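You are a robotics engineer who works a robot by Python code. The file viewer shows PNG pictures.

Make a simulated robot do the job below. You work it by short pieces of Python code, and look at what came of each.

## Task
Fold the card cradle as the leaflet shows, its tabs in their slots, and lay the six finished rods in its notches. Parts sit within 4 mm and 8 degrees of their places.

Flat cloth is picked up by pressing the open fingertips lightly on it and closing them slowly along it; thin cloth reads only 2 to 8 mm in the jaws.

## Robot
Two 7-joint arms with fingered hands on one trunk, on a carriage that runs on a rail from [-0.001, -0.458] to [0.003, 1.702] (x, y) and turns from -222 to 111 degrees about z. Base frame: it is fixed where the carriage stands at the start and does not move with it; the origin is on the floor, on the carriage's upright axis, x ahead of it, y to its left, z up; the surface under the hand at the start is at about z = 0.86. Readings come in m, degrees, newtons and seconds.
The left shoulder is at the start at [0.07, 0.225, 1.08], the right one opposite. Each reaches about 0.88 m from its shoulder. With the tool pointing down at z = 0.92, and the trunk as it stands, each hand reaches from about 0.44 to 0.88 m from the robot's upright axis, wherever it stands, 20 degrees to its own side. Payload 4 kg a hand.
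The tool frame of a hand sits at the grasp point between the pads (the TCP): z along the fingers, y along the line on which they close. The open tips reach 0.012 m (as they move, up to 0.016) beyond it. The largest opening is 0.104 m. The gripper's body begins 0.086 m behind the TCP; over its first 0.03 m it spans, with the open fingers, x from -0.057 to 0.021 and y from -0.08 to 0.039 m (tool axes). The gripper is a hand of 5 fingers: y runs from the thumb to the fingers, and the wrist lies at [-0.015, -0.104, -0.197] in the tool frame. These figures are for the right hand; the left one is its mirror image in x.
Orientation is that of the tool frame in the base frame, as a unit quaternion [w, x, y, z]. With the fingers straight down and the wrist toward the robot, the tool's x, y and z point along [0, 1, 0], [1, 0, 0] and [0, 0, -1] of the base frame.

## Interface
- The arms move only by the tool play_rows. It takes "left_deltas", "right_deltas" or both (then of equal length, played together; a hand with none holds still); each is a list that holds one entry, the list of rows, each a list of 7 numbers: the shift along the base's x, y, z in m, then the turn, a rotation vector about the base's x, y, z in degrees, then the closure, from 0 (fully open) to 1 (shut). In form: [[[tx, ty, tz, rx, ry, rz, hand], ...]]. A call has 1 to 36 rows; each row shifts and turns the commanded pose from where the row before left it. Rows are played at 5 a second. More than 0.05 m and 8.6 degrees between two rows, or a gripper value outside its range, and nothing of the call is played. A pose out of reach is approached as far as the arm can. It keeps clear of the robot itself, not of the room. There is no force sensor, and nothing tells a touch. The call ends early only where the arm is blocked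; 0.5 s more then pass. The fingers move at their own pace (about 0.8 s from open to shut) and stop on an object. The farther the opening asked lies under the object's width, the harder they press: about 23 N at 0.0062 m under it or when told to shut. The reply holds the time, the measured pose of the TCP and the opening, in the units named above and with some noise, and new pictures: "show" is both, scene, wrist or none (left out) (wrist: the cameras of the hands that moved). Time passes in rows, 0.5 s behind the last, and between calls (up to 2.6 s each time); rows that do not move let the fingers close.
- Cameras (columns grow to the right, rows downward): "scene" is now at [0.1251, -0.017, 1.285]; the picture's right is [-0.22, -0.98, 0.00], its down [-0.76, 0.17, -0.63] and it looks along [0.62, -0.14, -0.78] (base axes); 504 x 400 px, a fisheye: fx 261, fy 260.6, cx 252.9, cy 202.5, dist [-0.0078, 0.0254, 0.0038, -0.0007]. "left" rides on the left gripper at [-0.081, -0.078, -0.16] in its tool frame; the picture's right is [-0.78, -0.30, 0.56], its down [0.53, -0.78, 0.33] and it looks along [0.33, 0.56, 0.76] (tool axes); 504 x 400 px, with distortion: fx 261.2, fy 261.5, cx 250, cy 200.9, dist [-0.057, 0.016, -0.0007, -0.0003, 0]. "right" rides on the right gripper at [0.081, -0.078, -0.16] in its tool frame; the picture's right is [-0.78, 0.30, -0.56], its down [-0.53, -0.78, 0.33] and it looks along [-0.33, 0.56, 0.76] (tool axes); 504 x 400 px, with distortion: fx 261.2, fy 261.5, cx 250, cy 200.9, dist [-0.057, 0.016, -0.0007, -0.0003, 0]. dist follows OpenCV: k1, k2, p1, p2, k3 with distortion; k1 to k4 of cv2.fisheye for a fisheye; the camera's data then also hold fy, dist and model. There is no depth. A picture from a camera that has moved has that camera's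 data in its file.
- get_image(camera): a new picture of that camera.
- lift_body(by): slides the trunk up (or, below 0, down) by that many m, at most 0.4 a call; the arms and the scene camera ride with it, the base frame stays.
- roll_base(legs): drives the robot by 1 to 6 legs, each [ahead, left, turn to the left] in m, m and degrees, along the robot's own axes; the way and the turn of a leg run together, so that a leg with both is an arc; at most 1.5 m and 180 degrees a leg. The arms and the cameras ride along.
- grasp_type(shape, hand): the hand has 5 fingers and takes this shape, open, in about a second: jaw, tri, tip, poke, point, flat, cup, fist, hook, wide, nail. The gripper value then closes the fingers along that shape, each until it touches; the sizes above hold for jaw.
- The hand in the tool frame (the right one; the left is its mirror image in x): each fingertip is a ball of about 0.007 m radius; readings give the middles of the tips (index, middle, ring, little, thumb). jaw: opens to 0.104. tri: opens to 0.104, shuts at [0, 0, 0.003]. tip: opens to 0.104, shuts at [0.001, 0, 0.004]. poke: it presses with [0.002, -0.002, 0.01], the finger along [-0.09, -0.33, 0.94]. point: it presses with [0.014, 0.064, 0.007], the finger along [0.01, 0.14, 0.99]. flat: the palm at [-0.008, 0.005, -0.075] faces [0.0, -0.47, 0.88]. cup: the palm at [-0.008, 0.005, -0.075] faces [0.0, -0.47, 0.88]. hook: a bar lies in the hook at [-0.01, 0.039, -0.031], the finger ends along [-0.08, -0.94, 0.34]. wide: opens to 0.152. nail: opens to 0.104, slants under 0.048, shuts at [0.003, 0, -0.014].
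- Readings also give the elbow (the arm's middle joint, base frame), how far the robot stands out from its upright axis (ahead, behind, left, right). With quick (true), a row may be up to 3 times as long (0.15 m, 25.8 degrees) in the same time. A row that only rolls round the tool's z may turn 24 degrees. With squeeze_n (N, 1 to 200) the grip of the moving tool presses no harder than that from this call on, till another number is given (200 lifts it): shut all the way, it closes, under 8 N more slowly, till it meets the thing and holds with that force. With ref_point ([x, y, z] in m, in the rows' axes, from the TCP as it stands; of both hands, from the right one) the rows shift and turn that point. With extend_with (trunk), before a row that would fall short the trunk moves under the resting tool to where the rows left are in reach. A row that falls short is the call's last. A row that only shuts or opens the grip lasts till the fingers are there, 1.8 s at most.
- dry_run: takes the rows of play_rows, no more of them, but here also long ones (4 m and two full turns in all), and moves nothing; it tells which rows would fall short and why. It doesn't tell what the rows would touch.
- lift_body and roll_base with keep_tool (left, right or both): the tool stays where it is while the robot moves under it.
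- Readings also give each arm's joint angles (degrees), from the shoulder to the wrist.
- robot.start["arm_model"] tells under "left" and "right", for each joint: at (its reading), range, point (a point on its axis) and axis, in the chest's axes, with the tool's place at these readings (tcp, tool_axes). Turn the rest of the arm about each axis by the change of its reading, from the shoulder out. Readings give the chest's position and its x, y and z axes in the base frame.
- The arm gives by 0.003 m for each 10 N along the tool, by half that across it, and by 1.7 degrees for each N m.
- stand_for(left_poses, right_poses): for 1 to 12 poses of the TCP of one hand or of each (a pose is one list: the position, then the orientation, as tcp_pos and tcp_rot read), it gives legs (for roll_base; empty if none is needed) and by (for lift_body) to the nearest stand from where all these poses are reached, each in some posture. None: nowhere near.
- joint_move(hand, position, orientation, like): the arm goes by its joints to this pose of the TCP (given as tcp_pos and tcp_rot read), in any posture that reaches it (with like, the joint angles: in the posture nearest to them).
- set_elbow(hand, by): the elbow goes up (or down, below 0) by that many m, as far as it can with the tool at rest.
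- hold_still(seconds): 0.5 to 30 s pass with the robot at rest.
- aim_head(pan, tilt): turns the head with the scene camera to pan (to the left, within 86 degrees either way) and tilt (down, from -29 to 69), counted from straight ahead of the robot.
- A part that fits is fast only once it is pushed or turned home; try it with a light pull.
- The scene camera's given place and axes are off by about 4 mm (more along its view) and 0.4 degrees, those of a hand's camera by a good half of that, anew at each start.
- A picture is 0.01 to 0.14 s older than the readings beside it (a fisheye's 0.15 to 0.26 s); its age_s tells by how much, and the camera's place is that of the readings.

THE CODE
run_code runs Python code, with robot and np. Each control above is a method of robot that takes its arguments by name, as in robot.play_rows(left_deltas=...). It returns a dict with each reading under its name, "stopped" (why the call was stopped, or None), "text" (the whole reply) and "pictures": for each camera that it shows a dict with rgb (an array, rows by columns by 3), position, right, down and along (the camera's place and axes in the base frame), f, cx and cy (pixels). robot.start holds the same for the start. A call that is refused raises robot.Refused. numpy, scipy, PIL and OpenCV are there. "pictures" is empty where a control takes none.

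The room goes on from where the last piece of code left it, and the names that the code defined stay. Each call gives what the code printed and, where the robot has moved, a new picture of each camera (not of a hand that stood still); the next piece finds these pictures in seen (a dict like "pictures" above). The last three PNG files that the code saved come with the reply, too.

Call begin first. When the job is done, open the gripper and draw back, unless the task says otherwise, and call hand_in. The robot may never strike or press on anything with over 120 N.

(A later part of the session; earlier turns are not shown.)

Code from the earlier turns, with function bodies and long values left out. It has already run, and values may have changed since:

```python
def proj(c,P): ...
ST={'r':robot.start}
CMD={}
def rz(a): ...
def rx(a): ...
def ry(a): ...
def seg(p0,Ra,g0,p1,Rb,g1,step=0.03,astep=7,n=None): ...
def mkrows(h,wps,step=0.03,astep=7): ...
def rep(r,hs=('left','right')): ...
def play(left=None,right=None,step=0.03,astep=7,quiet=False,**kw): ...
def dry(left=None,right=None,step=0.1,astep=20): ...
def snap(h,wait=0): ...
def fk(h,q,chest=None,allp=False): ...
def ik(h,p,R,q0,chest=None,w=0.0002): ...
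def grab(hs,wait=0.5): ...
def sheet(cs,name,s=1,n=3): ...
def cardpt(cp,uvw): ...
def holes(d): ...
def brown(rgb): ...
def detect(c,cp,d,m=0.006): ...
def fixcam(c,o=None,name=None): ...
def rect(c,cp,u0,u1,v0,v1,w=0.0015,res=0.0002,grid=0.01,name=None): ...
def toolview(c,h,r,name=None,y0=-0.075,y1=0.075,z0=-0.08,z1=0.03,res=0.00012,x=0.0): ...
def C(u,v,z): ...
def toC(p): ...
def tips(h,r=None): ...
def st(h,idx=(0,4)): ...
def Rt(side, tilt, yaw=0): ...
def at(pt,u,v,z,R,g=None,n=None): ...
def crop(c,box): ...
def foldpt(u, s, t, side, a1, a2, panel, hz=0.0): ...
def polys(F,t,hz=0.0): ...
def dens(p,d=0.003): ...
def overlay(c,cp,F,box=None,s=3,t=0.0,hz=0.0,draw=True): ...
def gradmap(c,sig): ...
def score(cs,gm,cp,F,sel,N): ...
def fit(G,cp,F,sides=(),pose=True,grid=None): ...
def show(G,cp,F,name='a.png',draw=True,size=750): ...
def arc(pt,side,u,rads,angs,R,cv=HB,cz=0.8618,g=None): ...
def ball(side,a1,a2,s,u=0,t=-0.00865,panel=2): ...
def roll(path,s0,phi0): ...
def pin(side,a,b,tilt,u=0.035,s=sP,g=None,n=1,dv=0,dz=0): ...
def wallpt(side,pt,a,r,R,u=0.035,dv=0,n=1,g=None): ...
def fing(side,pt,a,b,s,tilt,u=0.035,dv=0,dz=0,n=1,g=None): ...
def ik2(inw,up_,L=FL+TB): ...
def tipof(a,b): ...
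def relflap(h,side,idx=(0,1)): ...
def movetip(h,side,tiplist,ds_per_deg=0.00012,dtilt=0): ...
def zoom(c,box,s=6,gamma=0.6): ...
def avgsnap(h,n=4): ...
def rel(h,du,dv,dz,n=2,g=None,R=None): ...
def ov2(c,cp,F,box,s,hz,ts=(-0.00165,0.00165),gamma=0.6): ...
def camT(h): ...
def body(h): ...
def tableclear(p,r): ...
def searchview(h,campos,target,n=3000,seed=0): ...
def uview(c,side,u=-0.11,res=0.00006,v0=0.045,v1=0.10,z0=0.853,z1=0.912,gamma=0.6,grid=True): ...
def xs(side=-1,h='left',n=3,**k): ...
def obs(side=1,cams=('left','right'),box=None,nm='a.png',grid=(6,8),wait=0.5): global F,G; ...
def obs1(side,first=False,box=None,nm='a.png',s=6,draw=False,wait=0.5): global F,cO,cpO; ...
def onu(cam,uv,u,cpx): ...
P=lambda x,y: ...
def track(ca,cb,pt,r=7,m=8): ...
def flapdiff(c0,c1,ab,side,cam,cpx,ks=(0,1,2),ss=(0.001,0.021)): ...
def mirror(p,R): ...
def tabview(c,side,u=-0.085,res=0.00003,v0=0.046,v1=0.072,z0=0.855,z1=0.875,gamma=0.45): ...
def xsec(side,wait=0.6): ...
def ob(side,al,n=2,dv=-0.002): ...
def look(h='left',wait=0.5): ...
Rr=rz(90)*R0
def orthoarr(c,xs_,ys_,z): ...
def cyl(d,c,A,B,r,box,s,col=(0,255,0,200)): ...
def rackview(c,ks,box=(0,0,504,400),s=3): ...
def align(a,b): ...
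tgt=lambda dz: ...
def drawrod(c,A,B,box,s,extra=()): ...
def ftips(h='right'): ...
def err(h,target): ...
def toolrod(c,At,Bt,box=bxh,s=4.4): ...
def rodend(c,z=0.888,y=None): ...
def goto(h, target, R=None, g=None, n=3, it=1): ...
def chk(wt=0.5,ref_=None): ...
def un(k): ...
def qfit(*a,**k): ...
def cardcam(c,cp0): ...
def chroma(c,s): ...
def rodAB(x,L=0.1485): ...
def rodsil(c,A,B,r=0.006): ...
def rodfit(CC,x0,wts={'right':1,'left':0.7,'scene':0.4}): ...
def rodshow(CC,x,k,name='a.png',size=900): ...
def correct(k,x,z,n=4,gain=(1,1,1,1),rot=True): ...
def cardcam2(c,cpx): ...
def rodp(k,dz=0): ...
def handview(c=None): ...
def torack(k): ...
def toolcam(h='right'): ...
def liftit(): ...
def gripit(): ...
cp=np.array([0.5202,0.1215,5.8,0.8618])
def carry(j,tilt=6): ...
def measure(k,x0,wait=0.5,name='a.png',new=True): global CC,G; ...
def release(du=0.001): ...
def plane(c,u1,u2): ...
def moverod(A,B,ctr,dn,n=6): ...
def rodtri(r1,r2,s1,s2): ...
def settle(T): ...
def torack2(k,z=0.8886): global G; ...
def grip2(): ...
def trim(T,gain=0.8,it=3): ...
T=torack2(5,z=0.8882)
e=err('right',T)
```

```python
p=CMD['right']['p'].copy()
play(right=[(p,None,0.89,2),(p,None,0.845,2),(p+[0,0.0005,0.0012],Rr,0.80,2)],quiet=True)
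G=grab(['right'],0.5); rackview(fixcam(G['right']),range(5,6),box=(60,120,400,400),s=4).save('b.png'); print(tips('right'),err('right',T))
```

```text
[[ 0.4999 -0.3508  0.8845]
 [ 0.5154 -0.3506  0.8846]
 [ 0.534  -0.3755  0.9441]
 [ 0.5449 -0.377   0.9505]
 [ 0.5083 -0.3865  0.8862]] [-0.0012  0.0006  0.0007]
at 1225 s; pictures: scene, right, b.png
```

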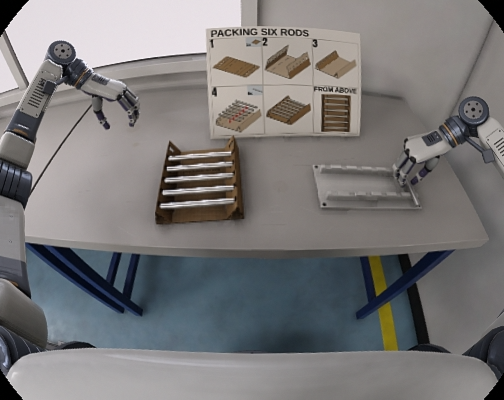

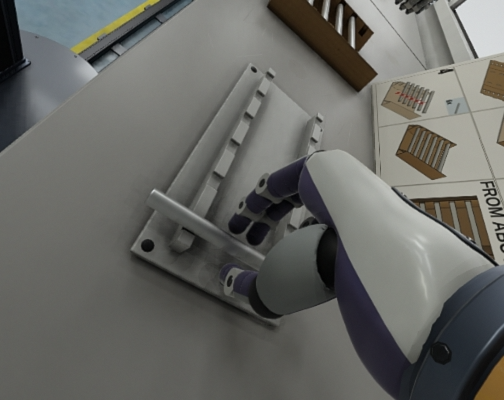

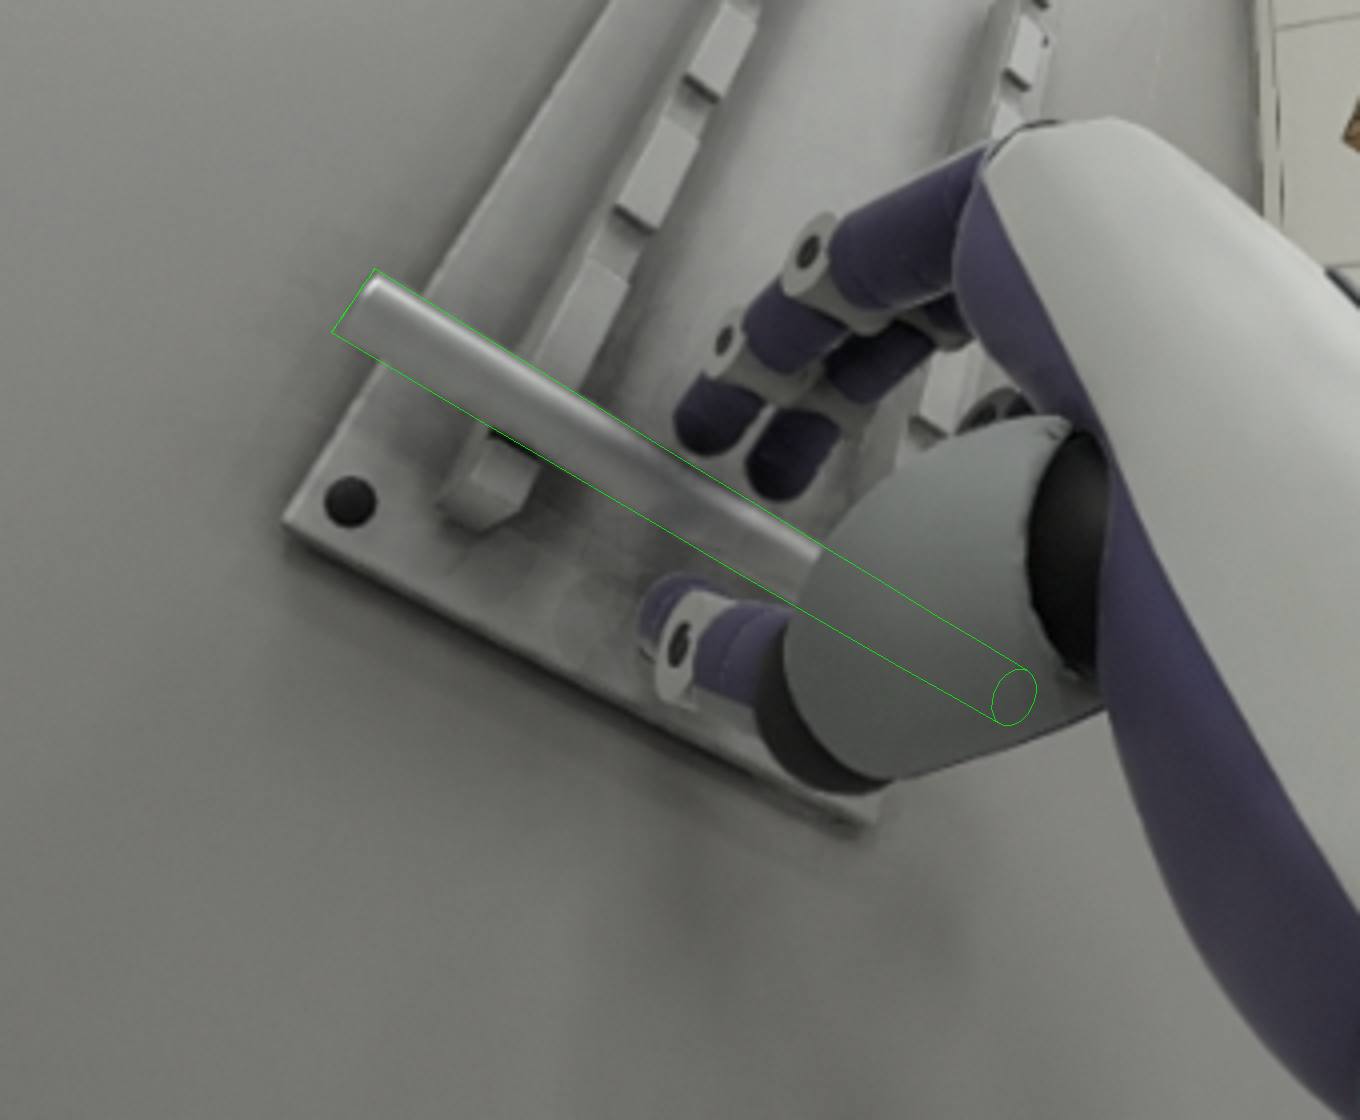

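```python
grip2()
```

```text
shut [[9.6, 10.6, 4.7], [-8.2, 9.8, 4.1], [-0.2, -13.0, 2.9]] 0.0077 [0.5083, -0.3684, 0.8887]
[[9.6, 10.6, 4.7], [-8.2, 9.8, 4.1], [-0.2, -13.0, 2.9]] 0.0076 [[1.125, -1.875], [-0.5, 0.5], [0.0, 0.125]]
[[7.3, 9.9, 3.0], [-8.2, 9.8, 4.1], [-0.2, -13.0, 2.9]] 0.0084 [[0.0, 0.125], [0.0, 0.0], [0.0, 0.0]] [[1.25, 0.0], [0.0, 0.25], [1.25, -0.25]]
at 1238 s; pictures: scene, right, a.png
```

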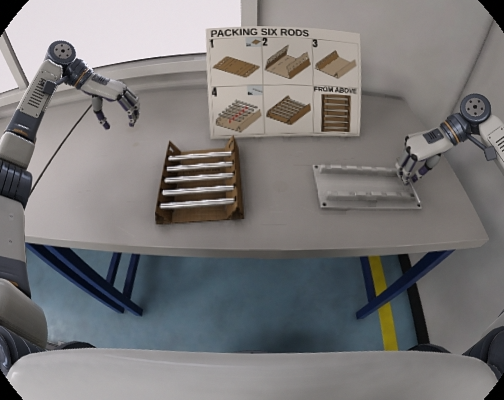

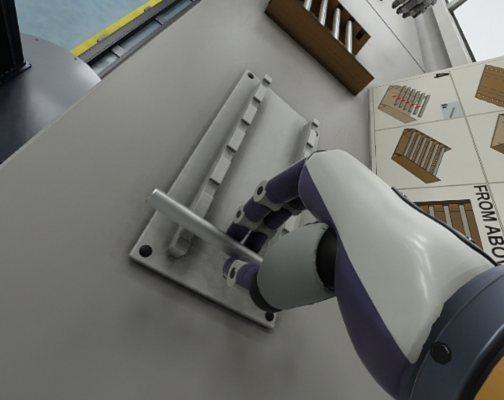

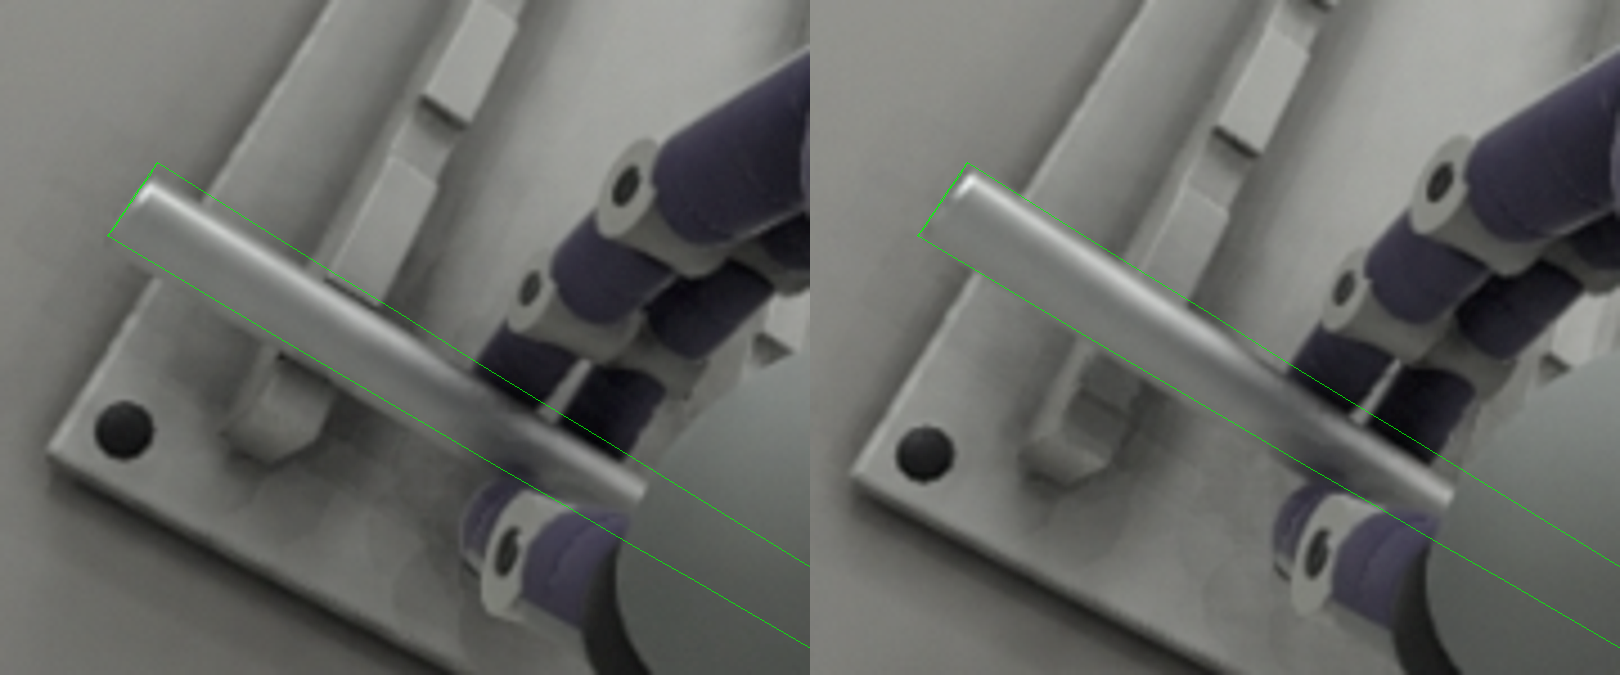

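```python
PT=((157,189),(255,249),(236,226)); a=toolcam()
for i in range(6):
    ST['r']=robot.hold_still(seconds=1.5); b2=toolcam(); tr=[track(a,b2,pt,r=5,m=9).tolist() for pt in PT]; print(ftips(),ST['r']['right_gripper_width'],tr)
    if np.abs(tr).max()>3.5 or ST['r']['right_gripper_width']<0.0052: break
sheet([handview(a),handview(b2)],'a.png',n=2)
```

```text
[[7.3, 9.9, 3.0], [-8.2, 9.8, 4.1], [-0.2, -13.0, 2.9]] 0.0084 [[0.0, 0.0], [0.0, 0.0], [0.0, 0.0]]
[[9.6, 11.2, 4.0], [-8.2, 8.4, 3.4], [-0.2, -13.0, 2.9]] 0.0071 [[-0.625, -1.25], [-0.375, 0.0], [-1.0, 0.25]]
[[9.6, 11.2, 4.0], [-8.2, 8.4, 3.4], [-0.2, -13.0, 2.9]] 0.0071 [[-0.625, -1.25], [-0.375, 0.0], [-0.875, 0.25]]
[[9.1, 10.0, 2.6], [-8.2, 8.4, 3.4], [-0.2, -13.0, 2.9]] 0.0085 [[-0.5, 0.375], [-0.625, -0.25], [-0.25, -0.25]]
[[9.1, 11.1, 4.3], [-8.2, 8.4, 3.4], [-0.2, -13.0, 2.9]] 0.0079 [[-0.25, 0.0], [-0.625, -0.375], [-0.25, -0.75]]
[[8.3, 11.1, 4.7], [-8.2, 8.4, 3.4], [2.0, -12.5, 2.5]] 0.0075 [[0.5, -3.0], [-0.625, -0.375], [0.0, -0.375]]
at 1247 s; pictures: scene, a.png
```

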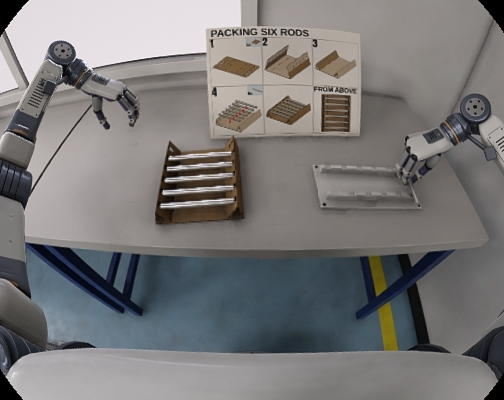

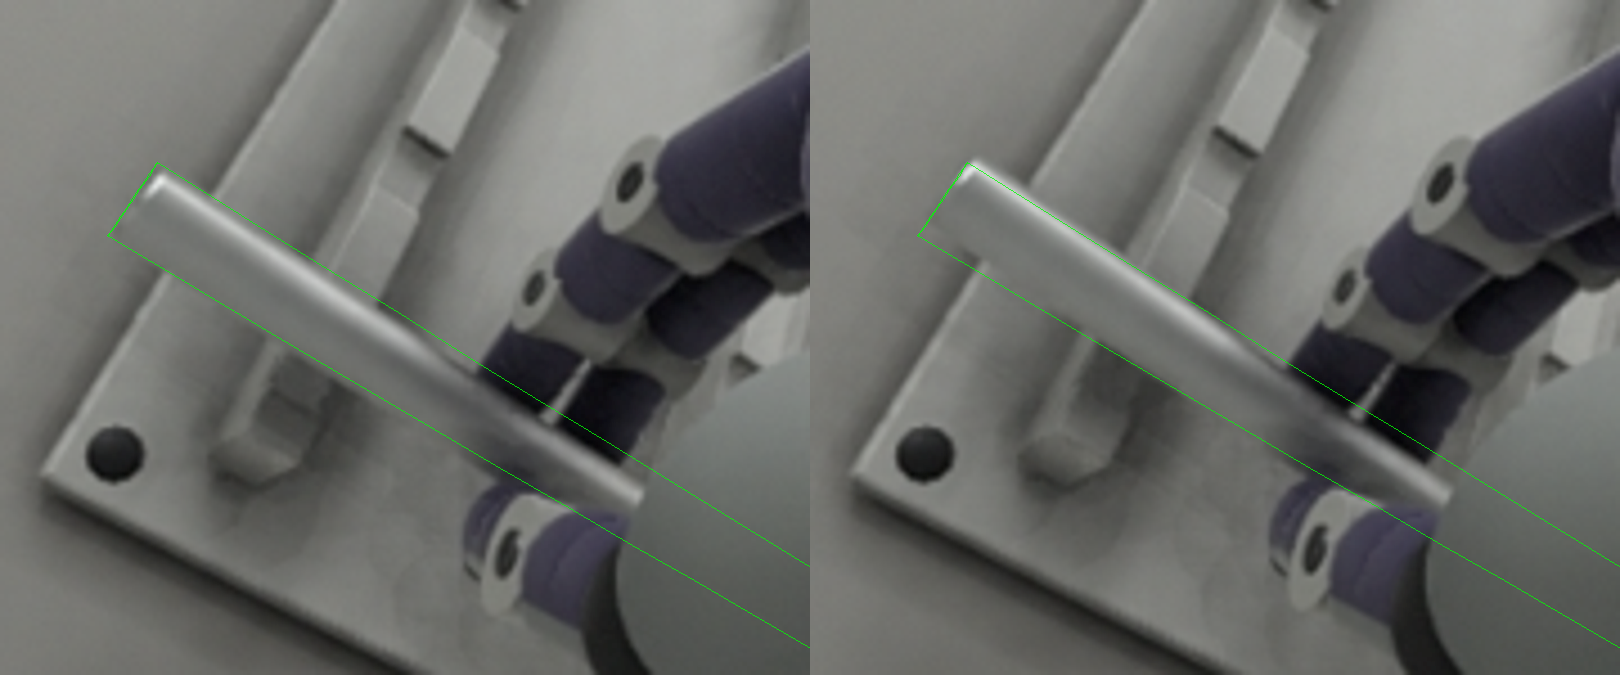

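```python
p=CMD['right']['p'].copy()
play(right=[(p+[0,-0.0005,-0.008],rz(1)*Rr,None,3)],quiet=True); p=CMD['right']['p'].copy(); print(err('right',T))
play(right=[(p,None,0.89,2),(p,None,0.845,2),(p+[0.0015,0,-0.0005],Rr,0.80,2)],quiet=True)
G=grab(['right'],0.5); rackview(fixcam(G['right']),range(5,6),box=(60,120,400,400),s=4).save('b.png'); print(tips('right'),err('right',T))
```

```text
[-0.0018  0.0012  0.0016]
[[ 0.5003 -0.3518  0.8854]
 [ 0.5169 -0.3526  0.8846]
 [ 0.5346 -0.377   0.9442]
 [ 0.5458 -0.3767  0.951 ]
 [ 0.5083 -0.3871  0.8858]] [-0.0004 -0.0003  0.0009]
at 1251 s; pictures: scene, right, b.png
```

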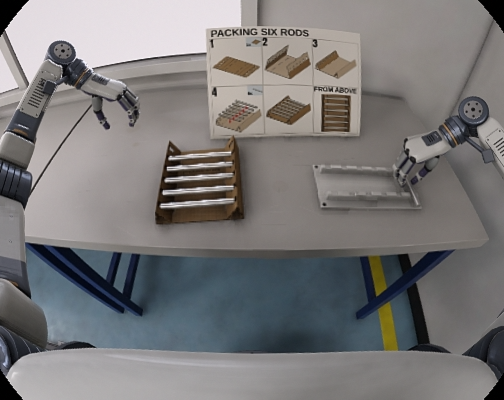

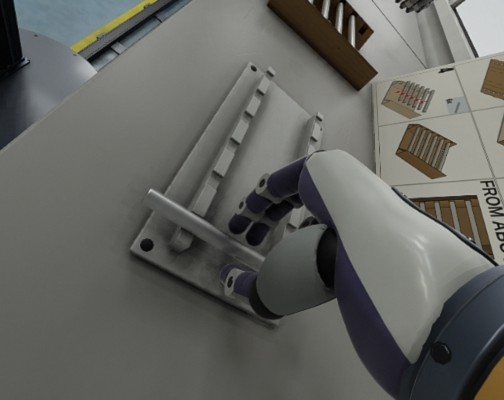

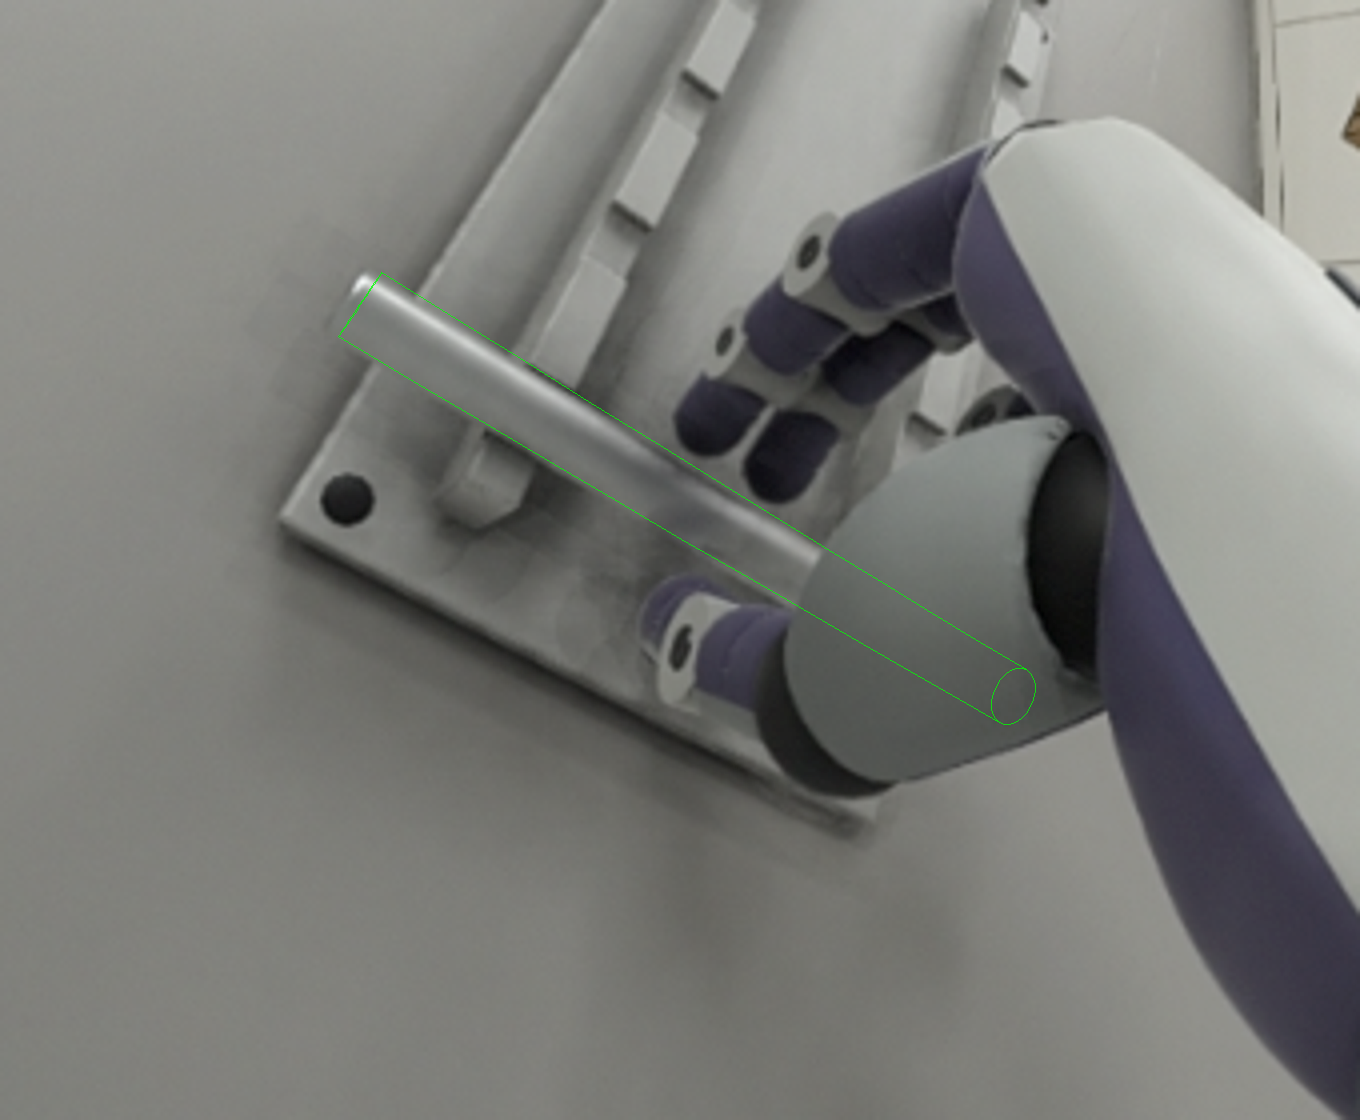

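```python
grip2()
```

```text
shut [[8.8, 10.1, 3.7], [-9.3, 10.0, 3.7], [-0.2, -14.2, 2.2]] 0.0073 [0.509, -0.3692, 0.8891]
[[8.8, 10.1, 3.7], [-9.3, 10.0, 3.7], [-0.3, -13.9, 3.8]] 0.0056 [[-2.0, 4.125], [-0.375, 0.875], [0.0, 0.375]]
[[8.1, 10.7, 4.8], [-8.7, 9.4, 4.3], [-1.1, -12.8, 3.4]] 0.007 [[0.125, 0.125], [0.0, -0.875], [0.0, 0.0]] [[1.0, -1.75], [0.875, 0.75], [0.0, 0.0]]
at 1264 s; pictures: scene, right, a.png
```

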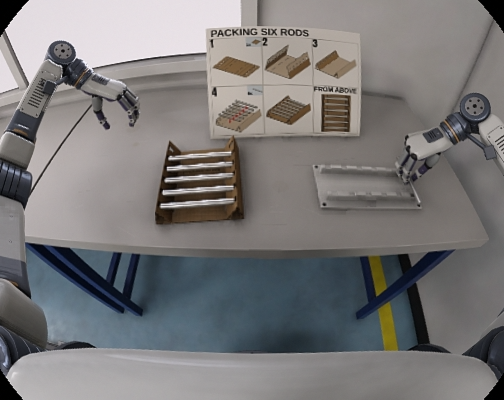

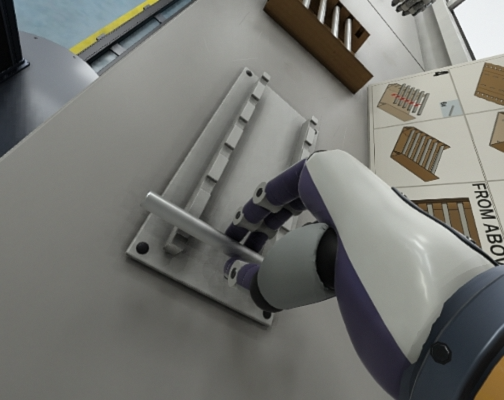

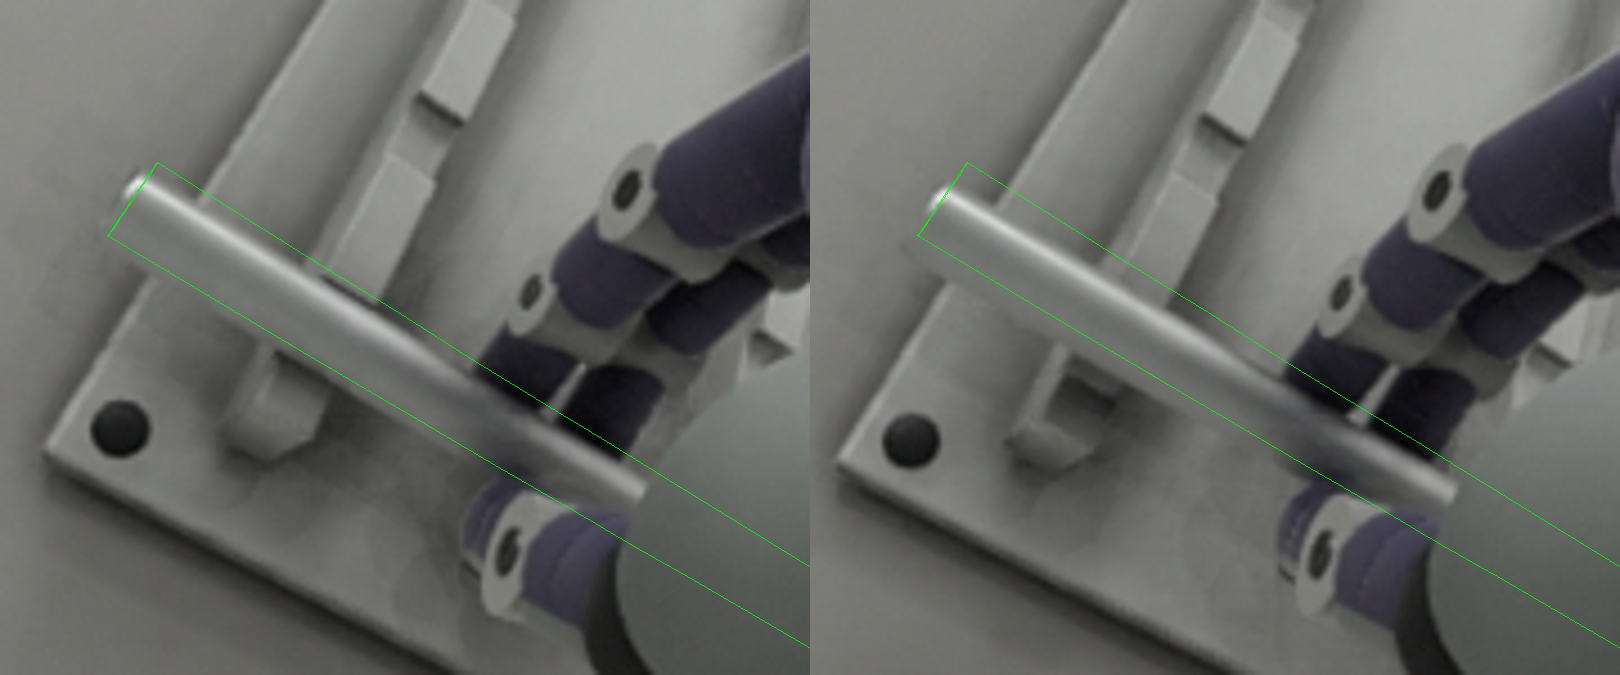

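```python
PT=((151,192),(255,249),(236,226)); a=toolcam()
for i in range(6):
    ST['r']=robot.hold_still(seconds=1.5); b2=toolcam(); tr=[track(a,b2,pt,r=5,m=9).tolist() for pt in PT]; print(ftips(),ST['r']['right_gripper_width'],tr)
    if np.abs(tr).max()>3.5 or ST['r']['right_gripper_width']<0.0052: break
sheet([handview(a),handview(b2)],'a.png',n=2)
```

```text
[[8.1, 10.7, 4.8], [-8.7, 9.4, 4.3], [-1.1, -12.8, 3.4]] 0.007 [[0.0, 0.0], [0.0, 0.0], [0.0, 0.0]]
[[8.1, 10.7, 4.8], [-8.7, 9.4, 4.3], [-1.1, -12.8, 3.4]] 0.007 [[0.0, 0.0], [0.0, 0.0], [0.0, 0.0]]
[[7.9, 9.3, 4.2], [-8.7, 9.4, 4.3], [-1.1, -12.8, 3.4]] 0.0075 [[1.375, 0.375], [-0.25, -0.125], [0.75, -0.5]]
[[7.9, 9.3, 4.2], [-8.7, 9.4, 4.3], [-1.1, -12.8, 3.4]] 0.0075 [[1.375, 0.375], [-0.25, -0.125], [0.75, -0.5]]
[[9.0, 9.5, 4.4], [-8.7, 9.4, 4.3], [-1.1, -12.8, 3.4]] 0.0075 [[0.125, 1.0], [-0.25, -0.25], [0.125, -0.75]]
[[8.5, 10.1, 3.7], [-8.7, 9.4, 4.3], [0.0, -13.4, 2.8]] 0.0078 [[1.5, -2.25], [-0.375, 0.125], [0.125, -0.875]]
at 1273 s; pictures: scene, a.png
```

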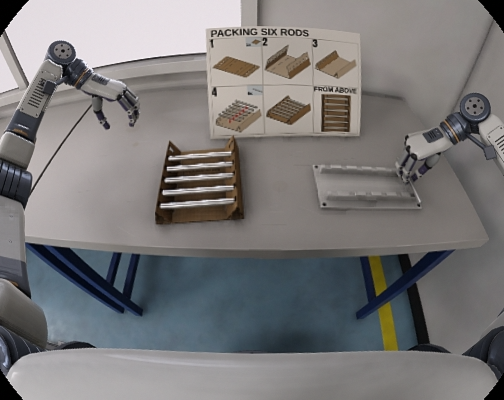

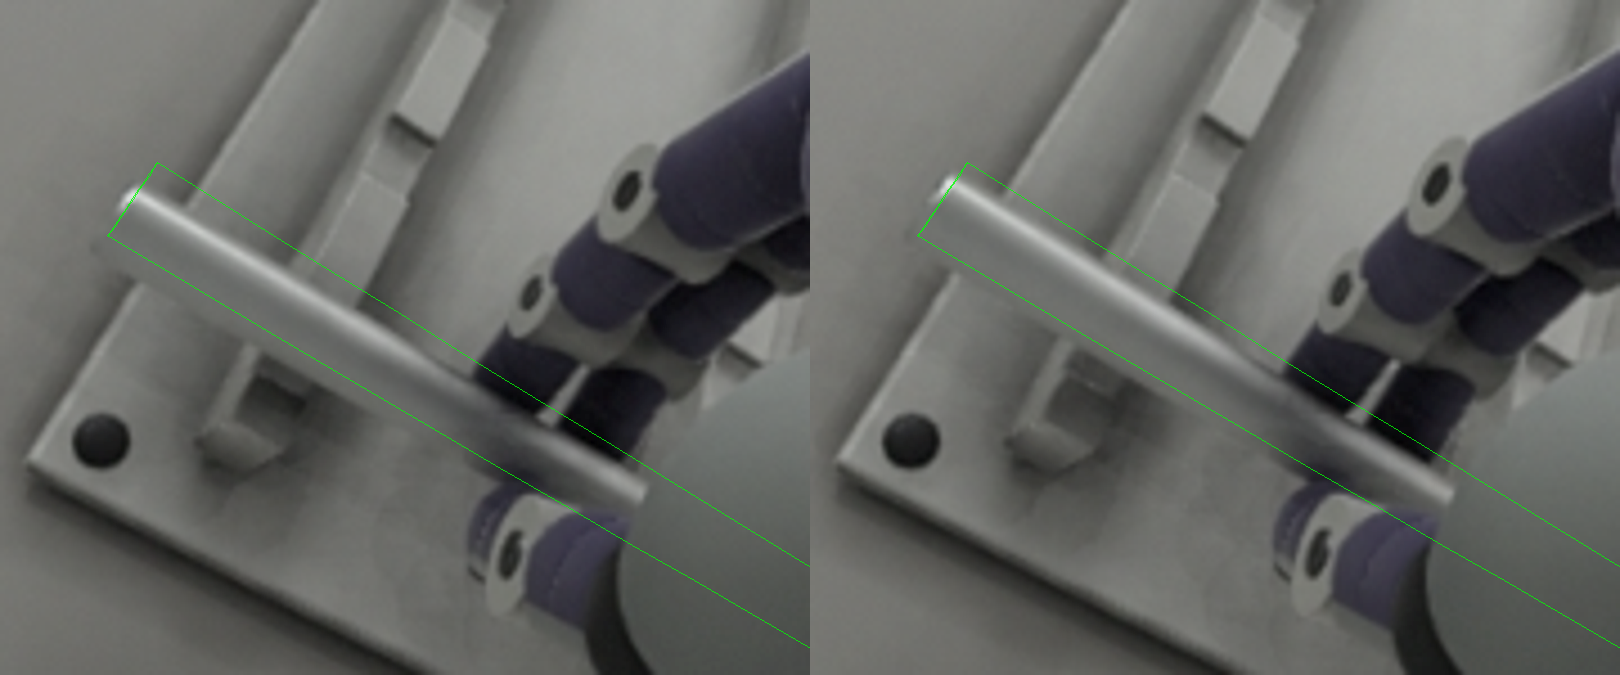

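```python
x=carry(5)
```

```text
[93.8, -0.5, -85.2, 72.3, 63.5, -82.8, 67.4]
cp {'right': [521.2, 122.8, 5.9], 'left': [522.0, 119.3, 6.7]}
rod du,v,z,yaw,pitch [ -7.9  -2.6 925.2   1.2   0.7] Lend [ -9.4  71.6 926.1] Rend [ -6.4 -76.8 924.3] tcp [ 83.5  -3.  921.6] [[8.5, 10.1, 3.7], [-8.8, 10.0, 4.4], [0.1, -13.2, 1.3]] 0.0088
at 1280 s; pictures: scene, right, left, a.png
```

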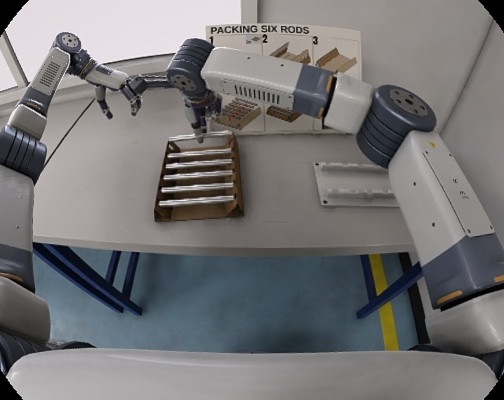

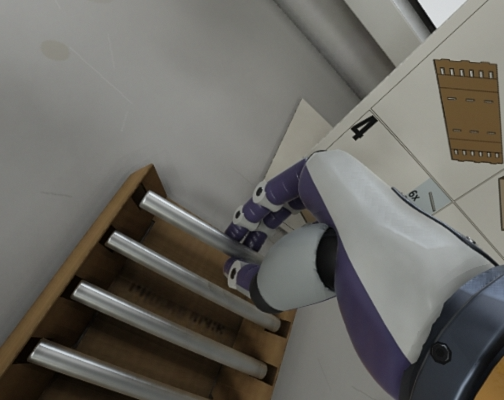

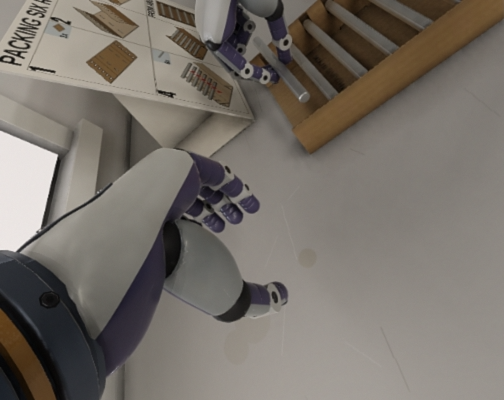

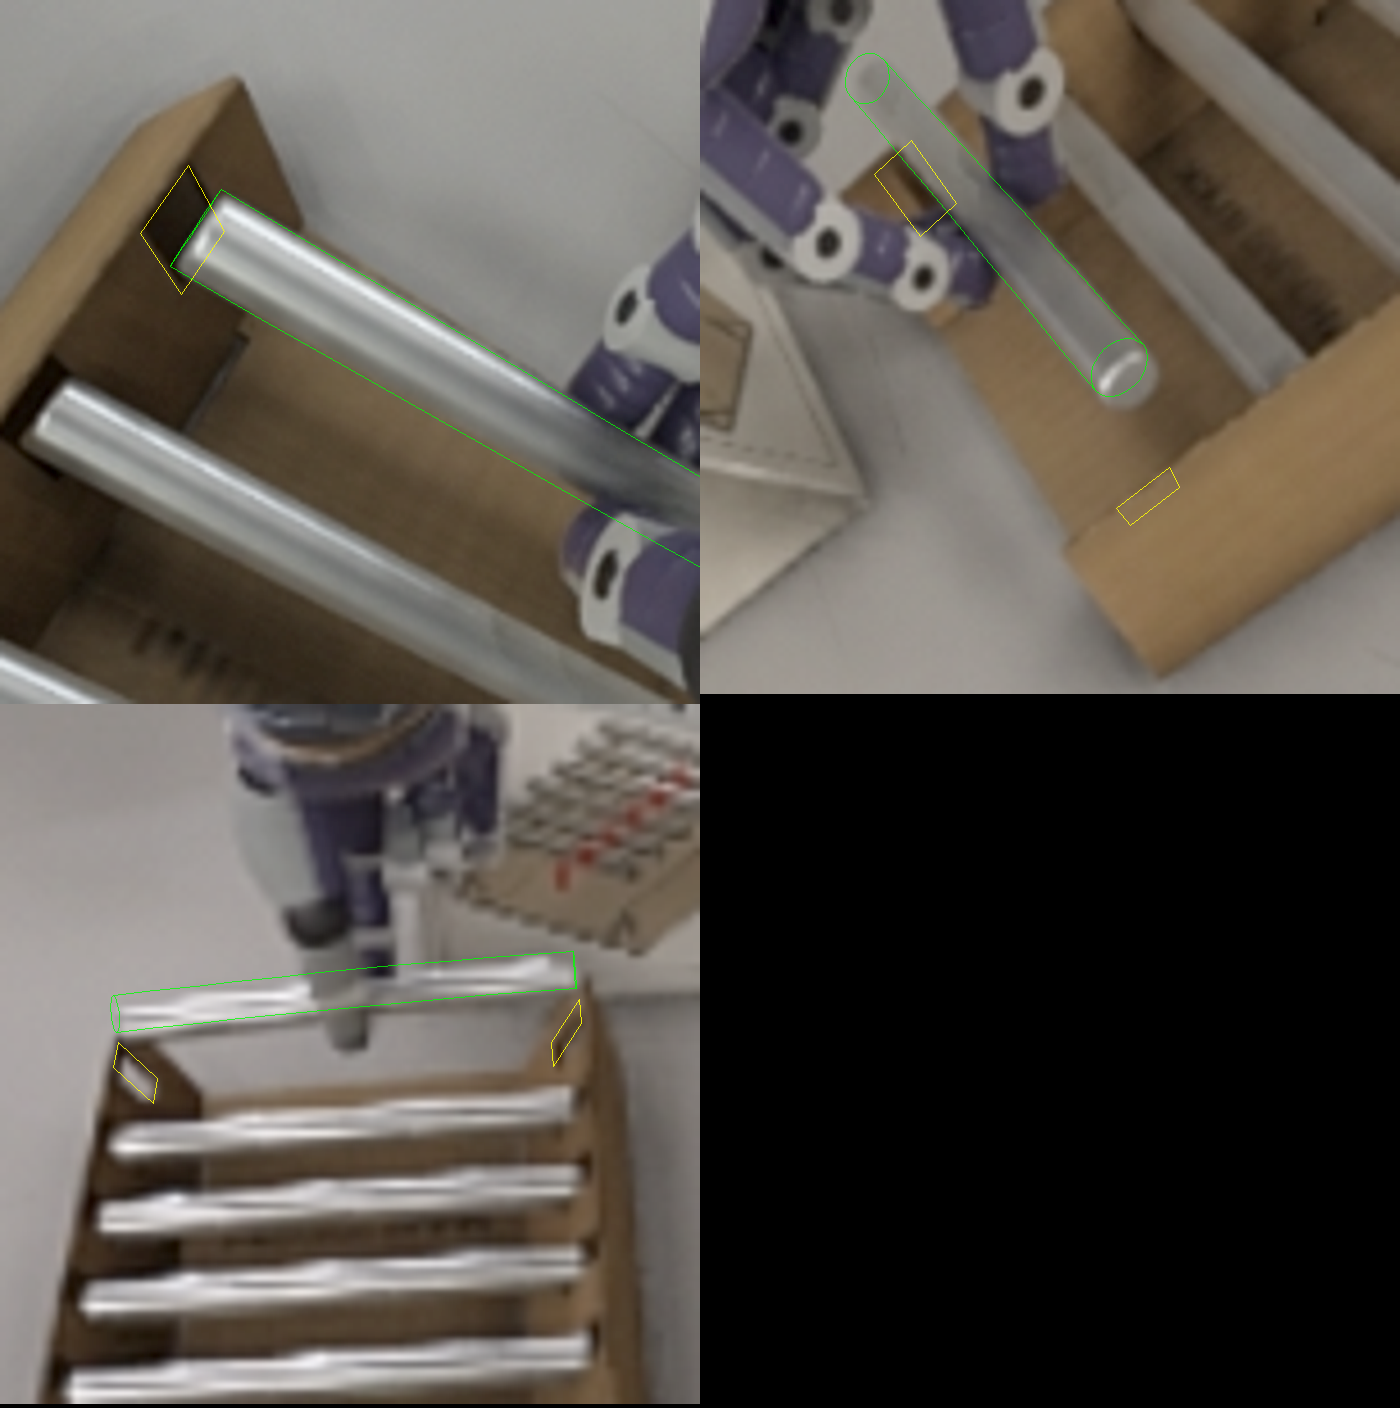

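```python
Rz=rz(cp[2])
play(right=[(CMD['right']['p']+Rz.apply([0.0055,0.002,-0.013]),rz(-1)*CMD['right']['R'],None,4)],left=[(C(un(4)+0.075,0.21,0.96),Rt(1,0),0.45,4)],quiet=True)
x=measure(5,[un(5)*1000-1,0,910,0,0])
```

```text
cp {'right': [520.1, 121.5, 6.0], 'left': [519.5, 121.4, 6.1]}
rod du,v,z,yaw,pitch [  2.3  -0.8 894.3   2.7  11.8] Lend [ -1.1  71.8 909.1] Rend [  5.7 -73.5 879.4] tcp [ 89.3  -1.2 907.5] [[8.5, 10.1, 3.7], [-8.8, 10.0, 4.4], [0.1, -13.2, 1.3]] 0.0088
at 1282 s; pictures: scene, right, left, a.png
```

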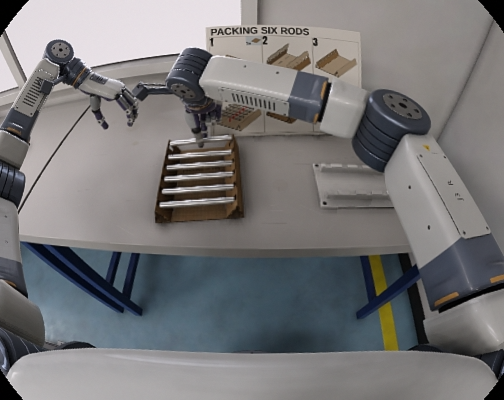

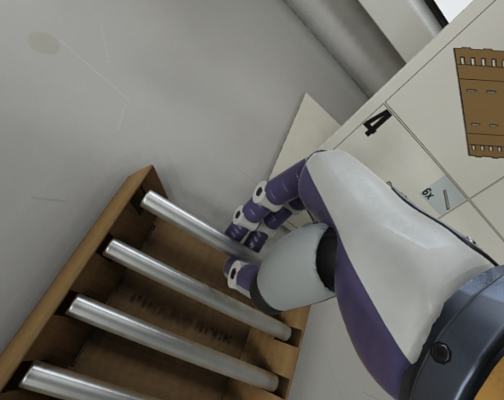

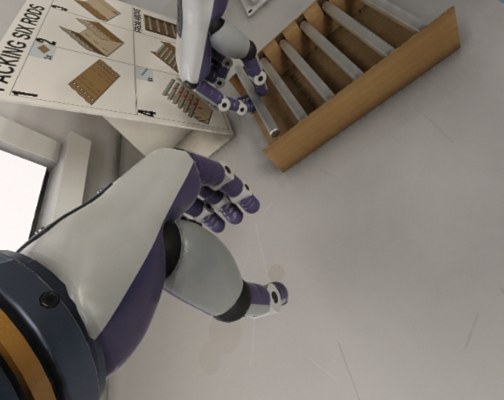

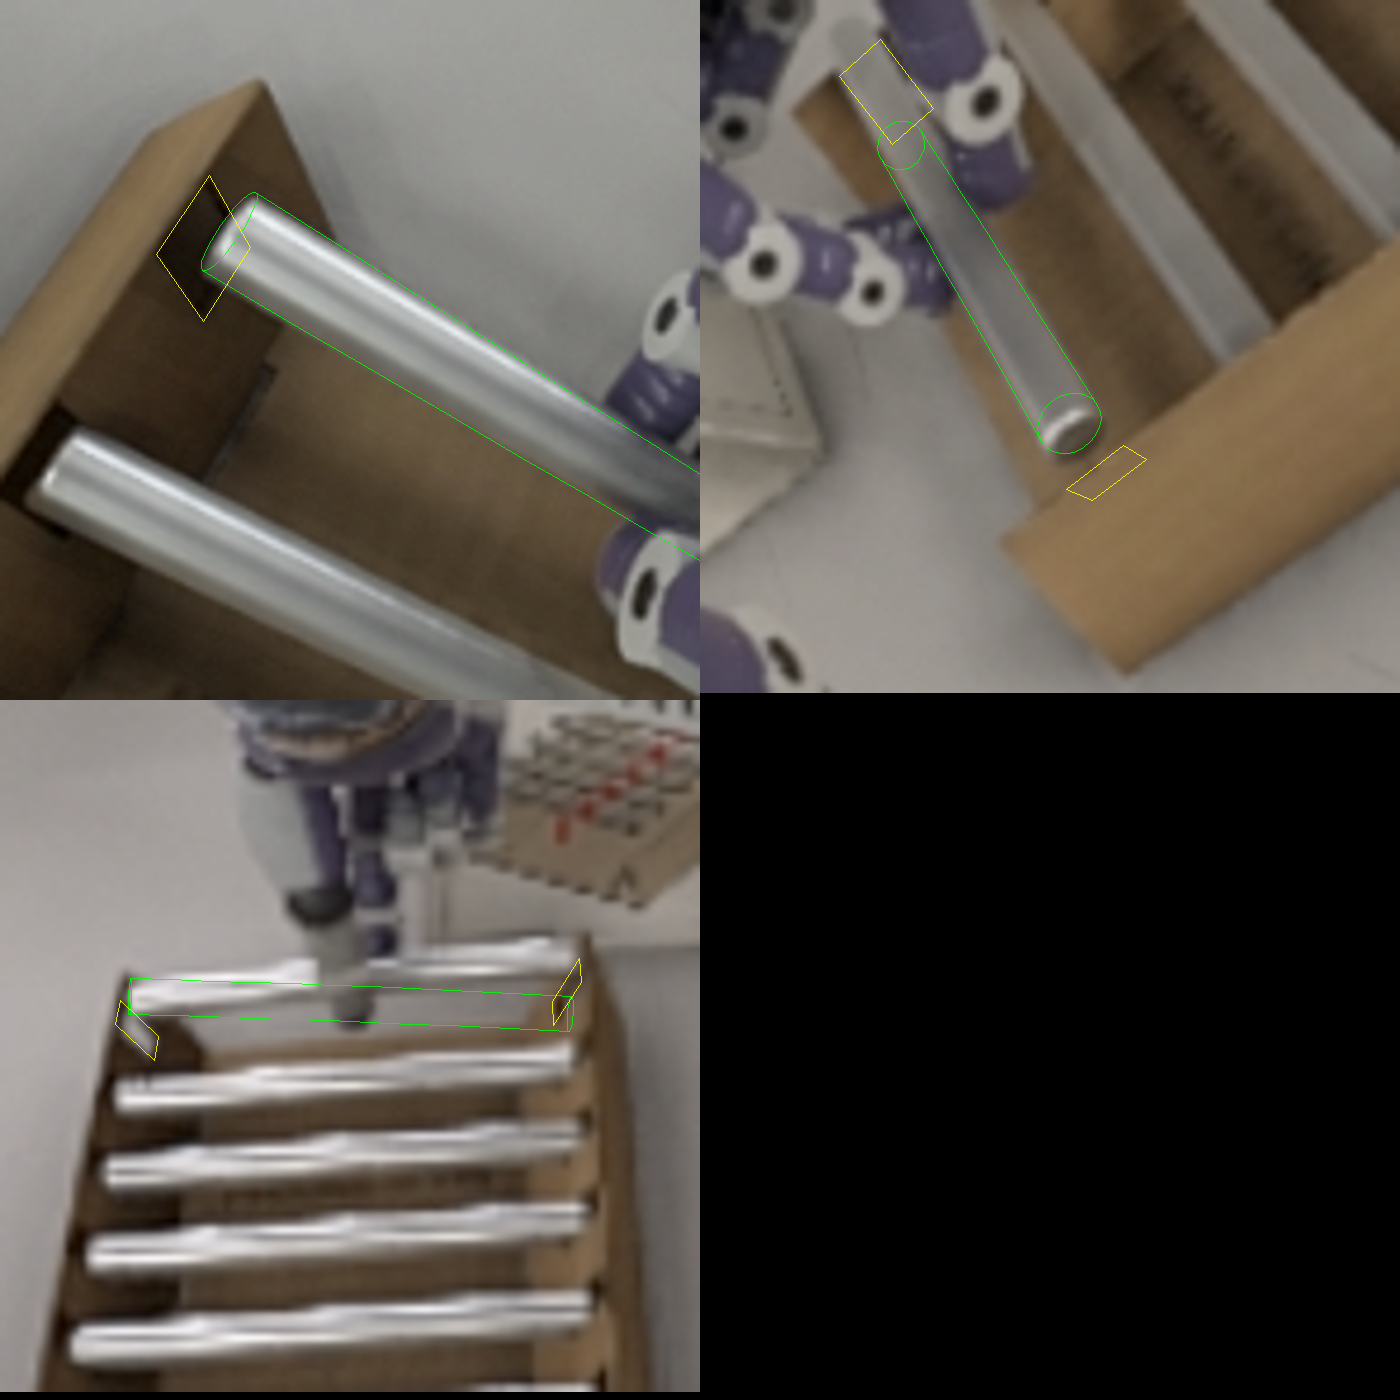

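```python
def boxes(x,k,size=700):
    A,B=rodAB(x); o={}
    for nm,c in CC.items():
        P=proj(c,np.array([A,B,[un(k),0.09,0.86],[un(k),-0.085,0.885]]) if nm!='right' else np.array([A,(A+B)/2,[un(k),0.09,0.86]])); lo=P.min(0);hi=P.max(0); ce=(lo+hi)/2; hw=(hi-lo).max()/2+14
        box=tuple(int(v) for v in(ce[0]-hw,ce[1]-hw,ce[0]+hw,ce[1]+hw)); o[nm]=(box,size/(box[2]-box[0]))
    return o
bx=boxes(x,5); off={'right':(0,0),'left':(700,0),'scene':(0,700)}
def uvof(nm,p): b,s=bx[nm]; return (np.array(p)-off[nm])/s+b[:2]-0.5
from scipy.optimize import least_squares
def manfit(x0,L,Rr_,line):
    def f(x):
        A,B=rodAB(x); r=[]
        for nm,p in L: r+=list(proj(CC[nm],A)-uvof(nm,p))
        for nm,p in Rr_: r+=list(proj(CC[nm],B)-uvof(nm,p))
        for nm,p in line:
            P=proj(CC[nm],A+np.linspace(0,1,200)[:,None]*(B-A)); q=uvof(nm,p); i=np.argmin(np.linalg.norm(P-q,axis=1)); i=min(i,198); t=P[i+1]-P[i]; t/=np.linalg.norm(t); r.append(t[0]*(q-P[i])[1]-t[1]*(q-P[i])[0])
        return np.array(r)
    o=least_squares(f,x0,diff_step=1e-4,x_scale=1); print(o.fun.round(1)); return o.x
xm=manfit([un(5)*1000,-1,909,0.1,0.1],[('right',(228,235)),('left',(1067,432)),('scene',(131,997))],[('left',(857,42)),('scene',(577,952))],[('right',(590,448))])
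print((xm-[un(5)*1000,0,0,0,0]).round(1)); rodshow(CC,xm,5,size=700)
```

```text
[ 0.2 -0.4  0.9 -0.4  0.1  0.4 -0.6 -0.3 -0.1  1.4  0.4]
[ -1.3  -2.5 907.4  -0.4   0. ]
at 1282 s; pictures: a.png
```

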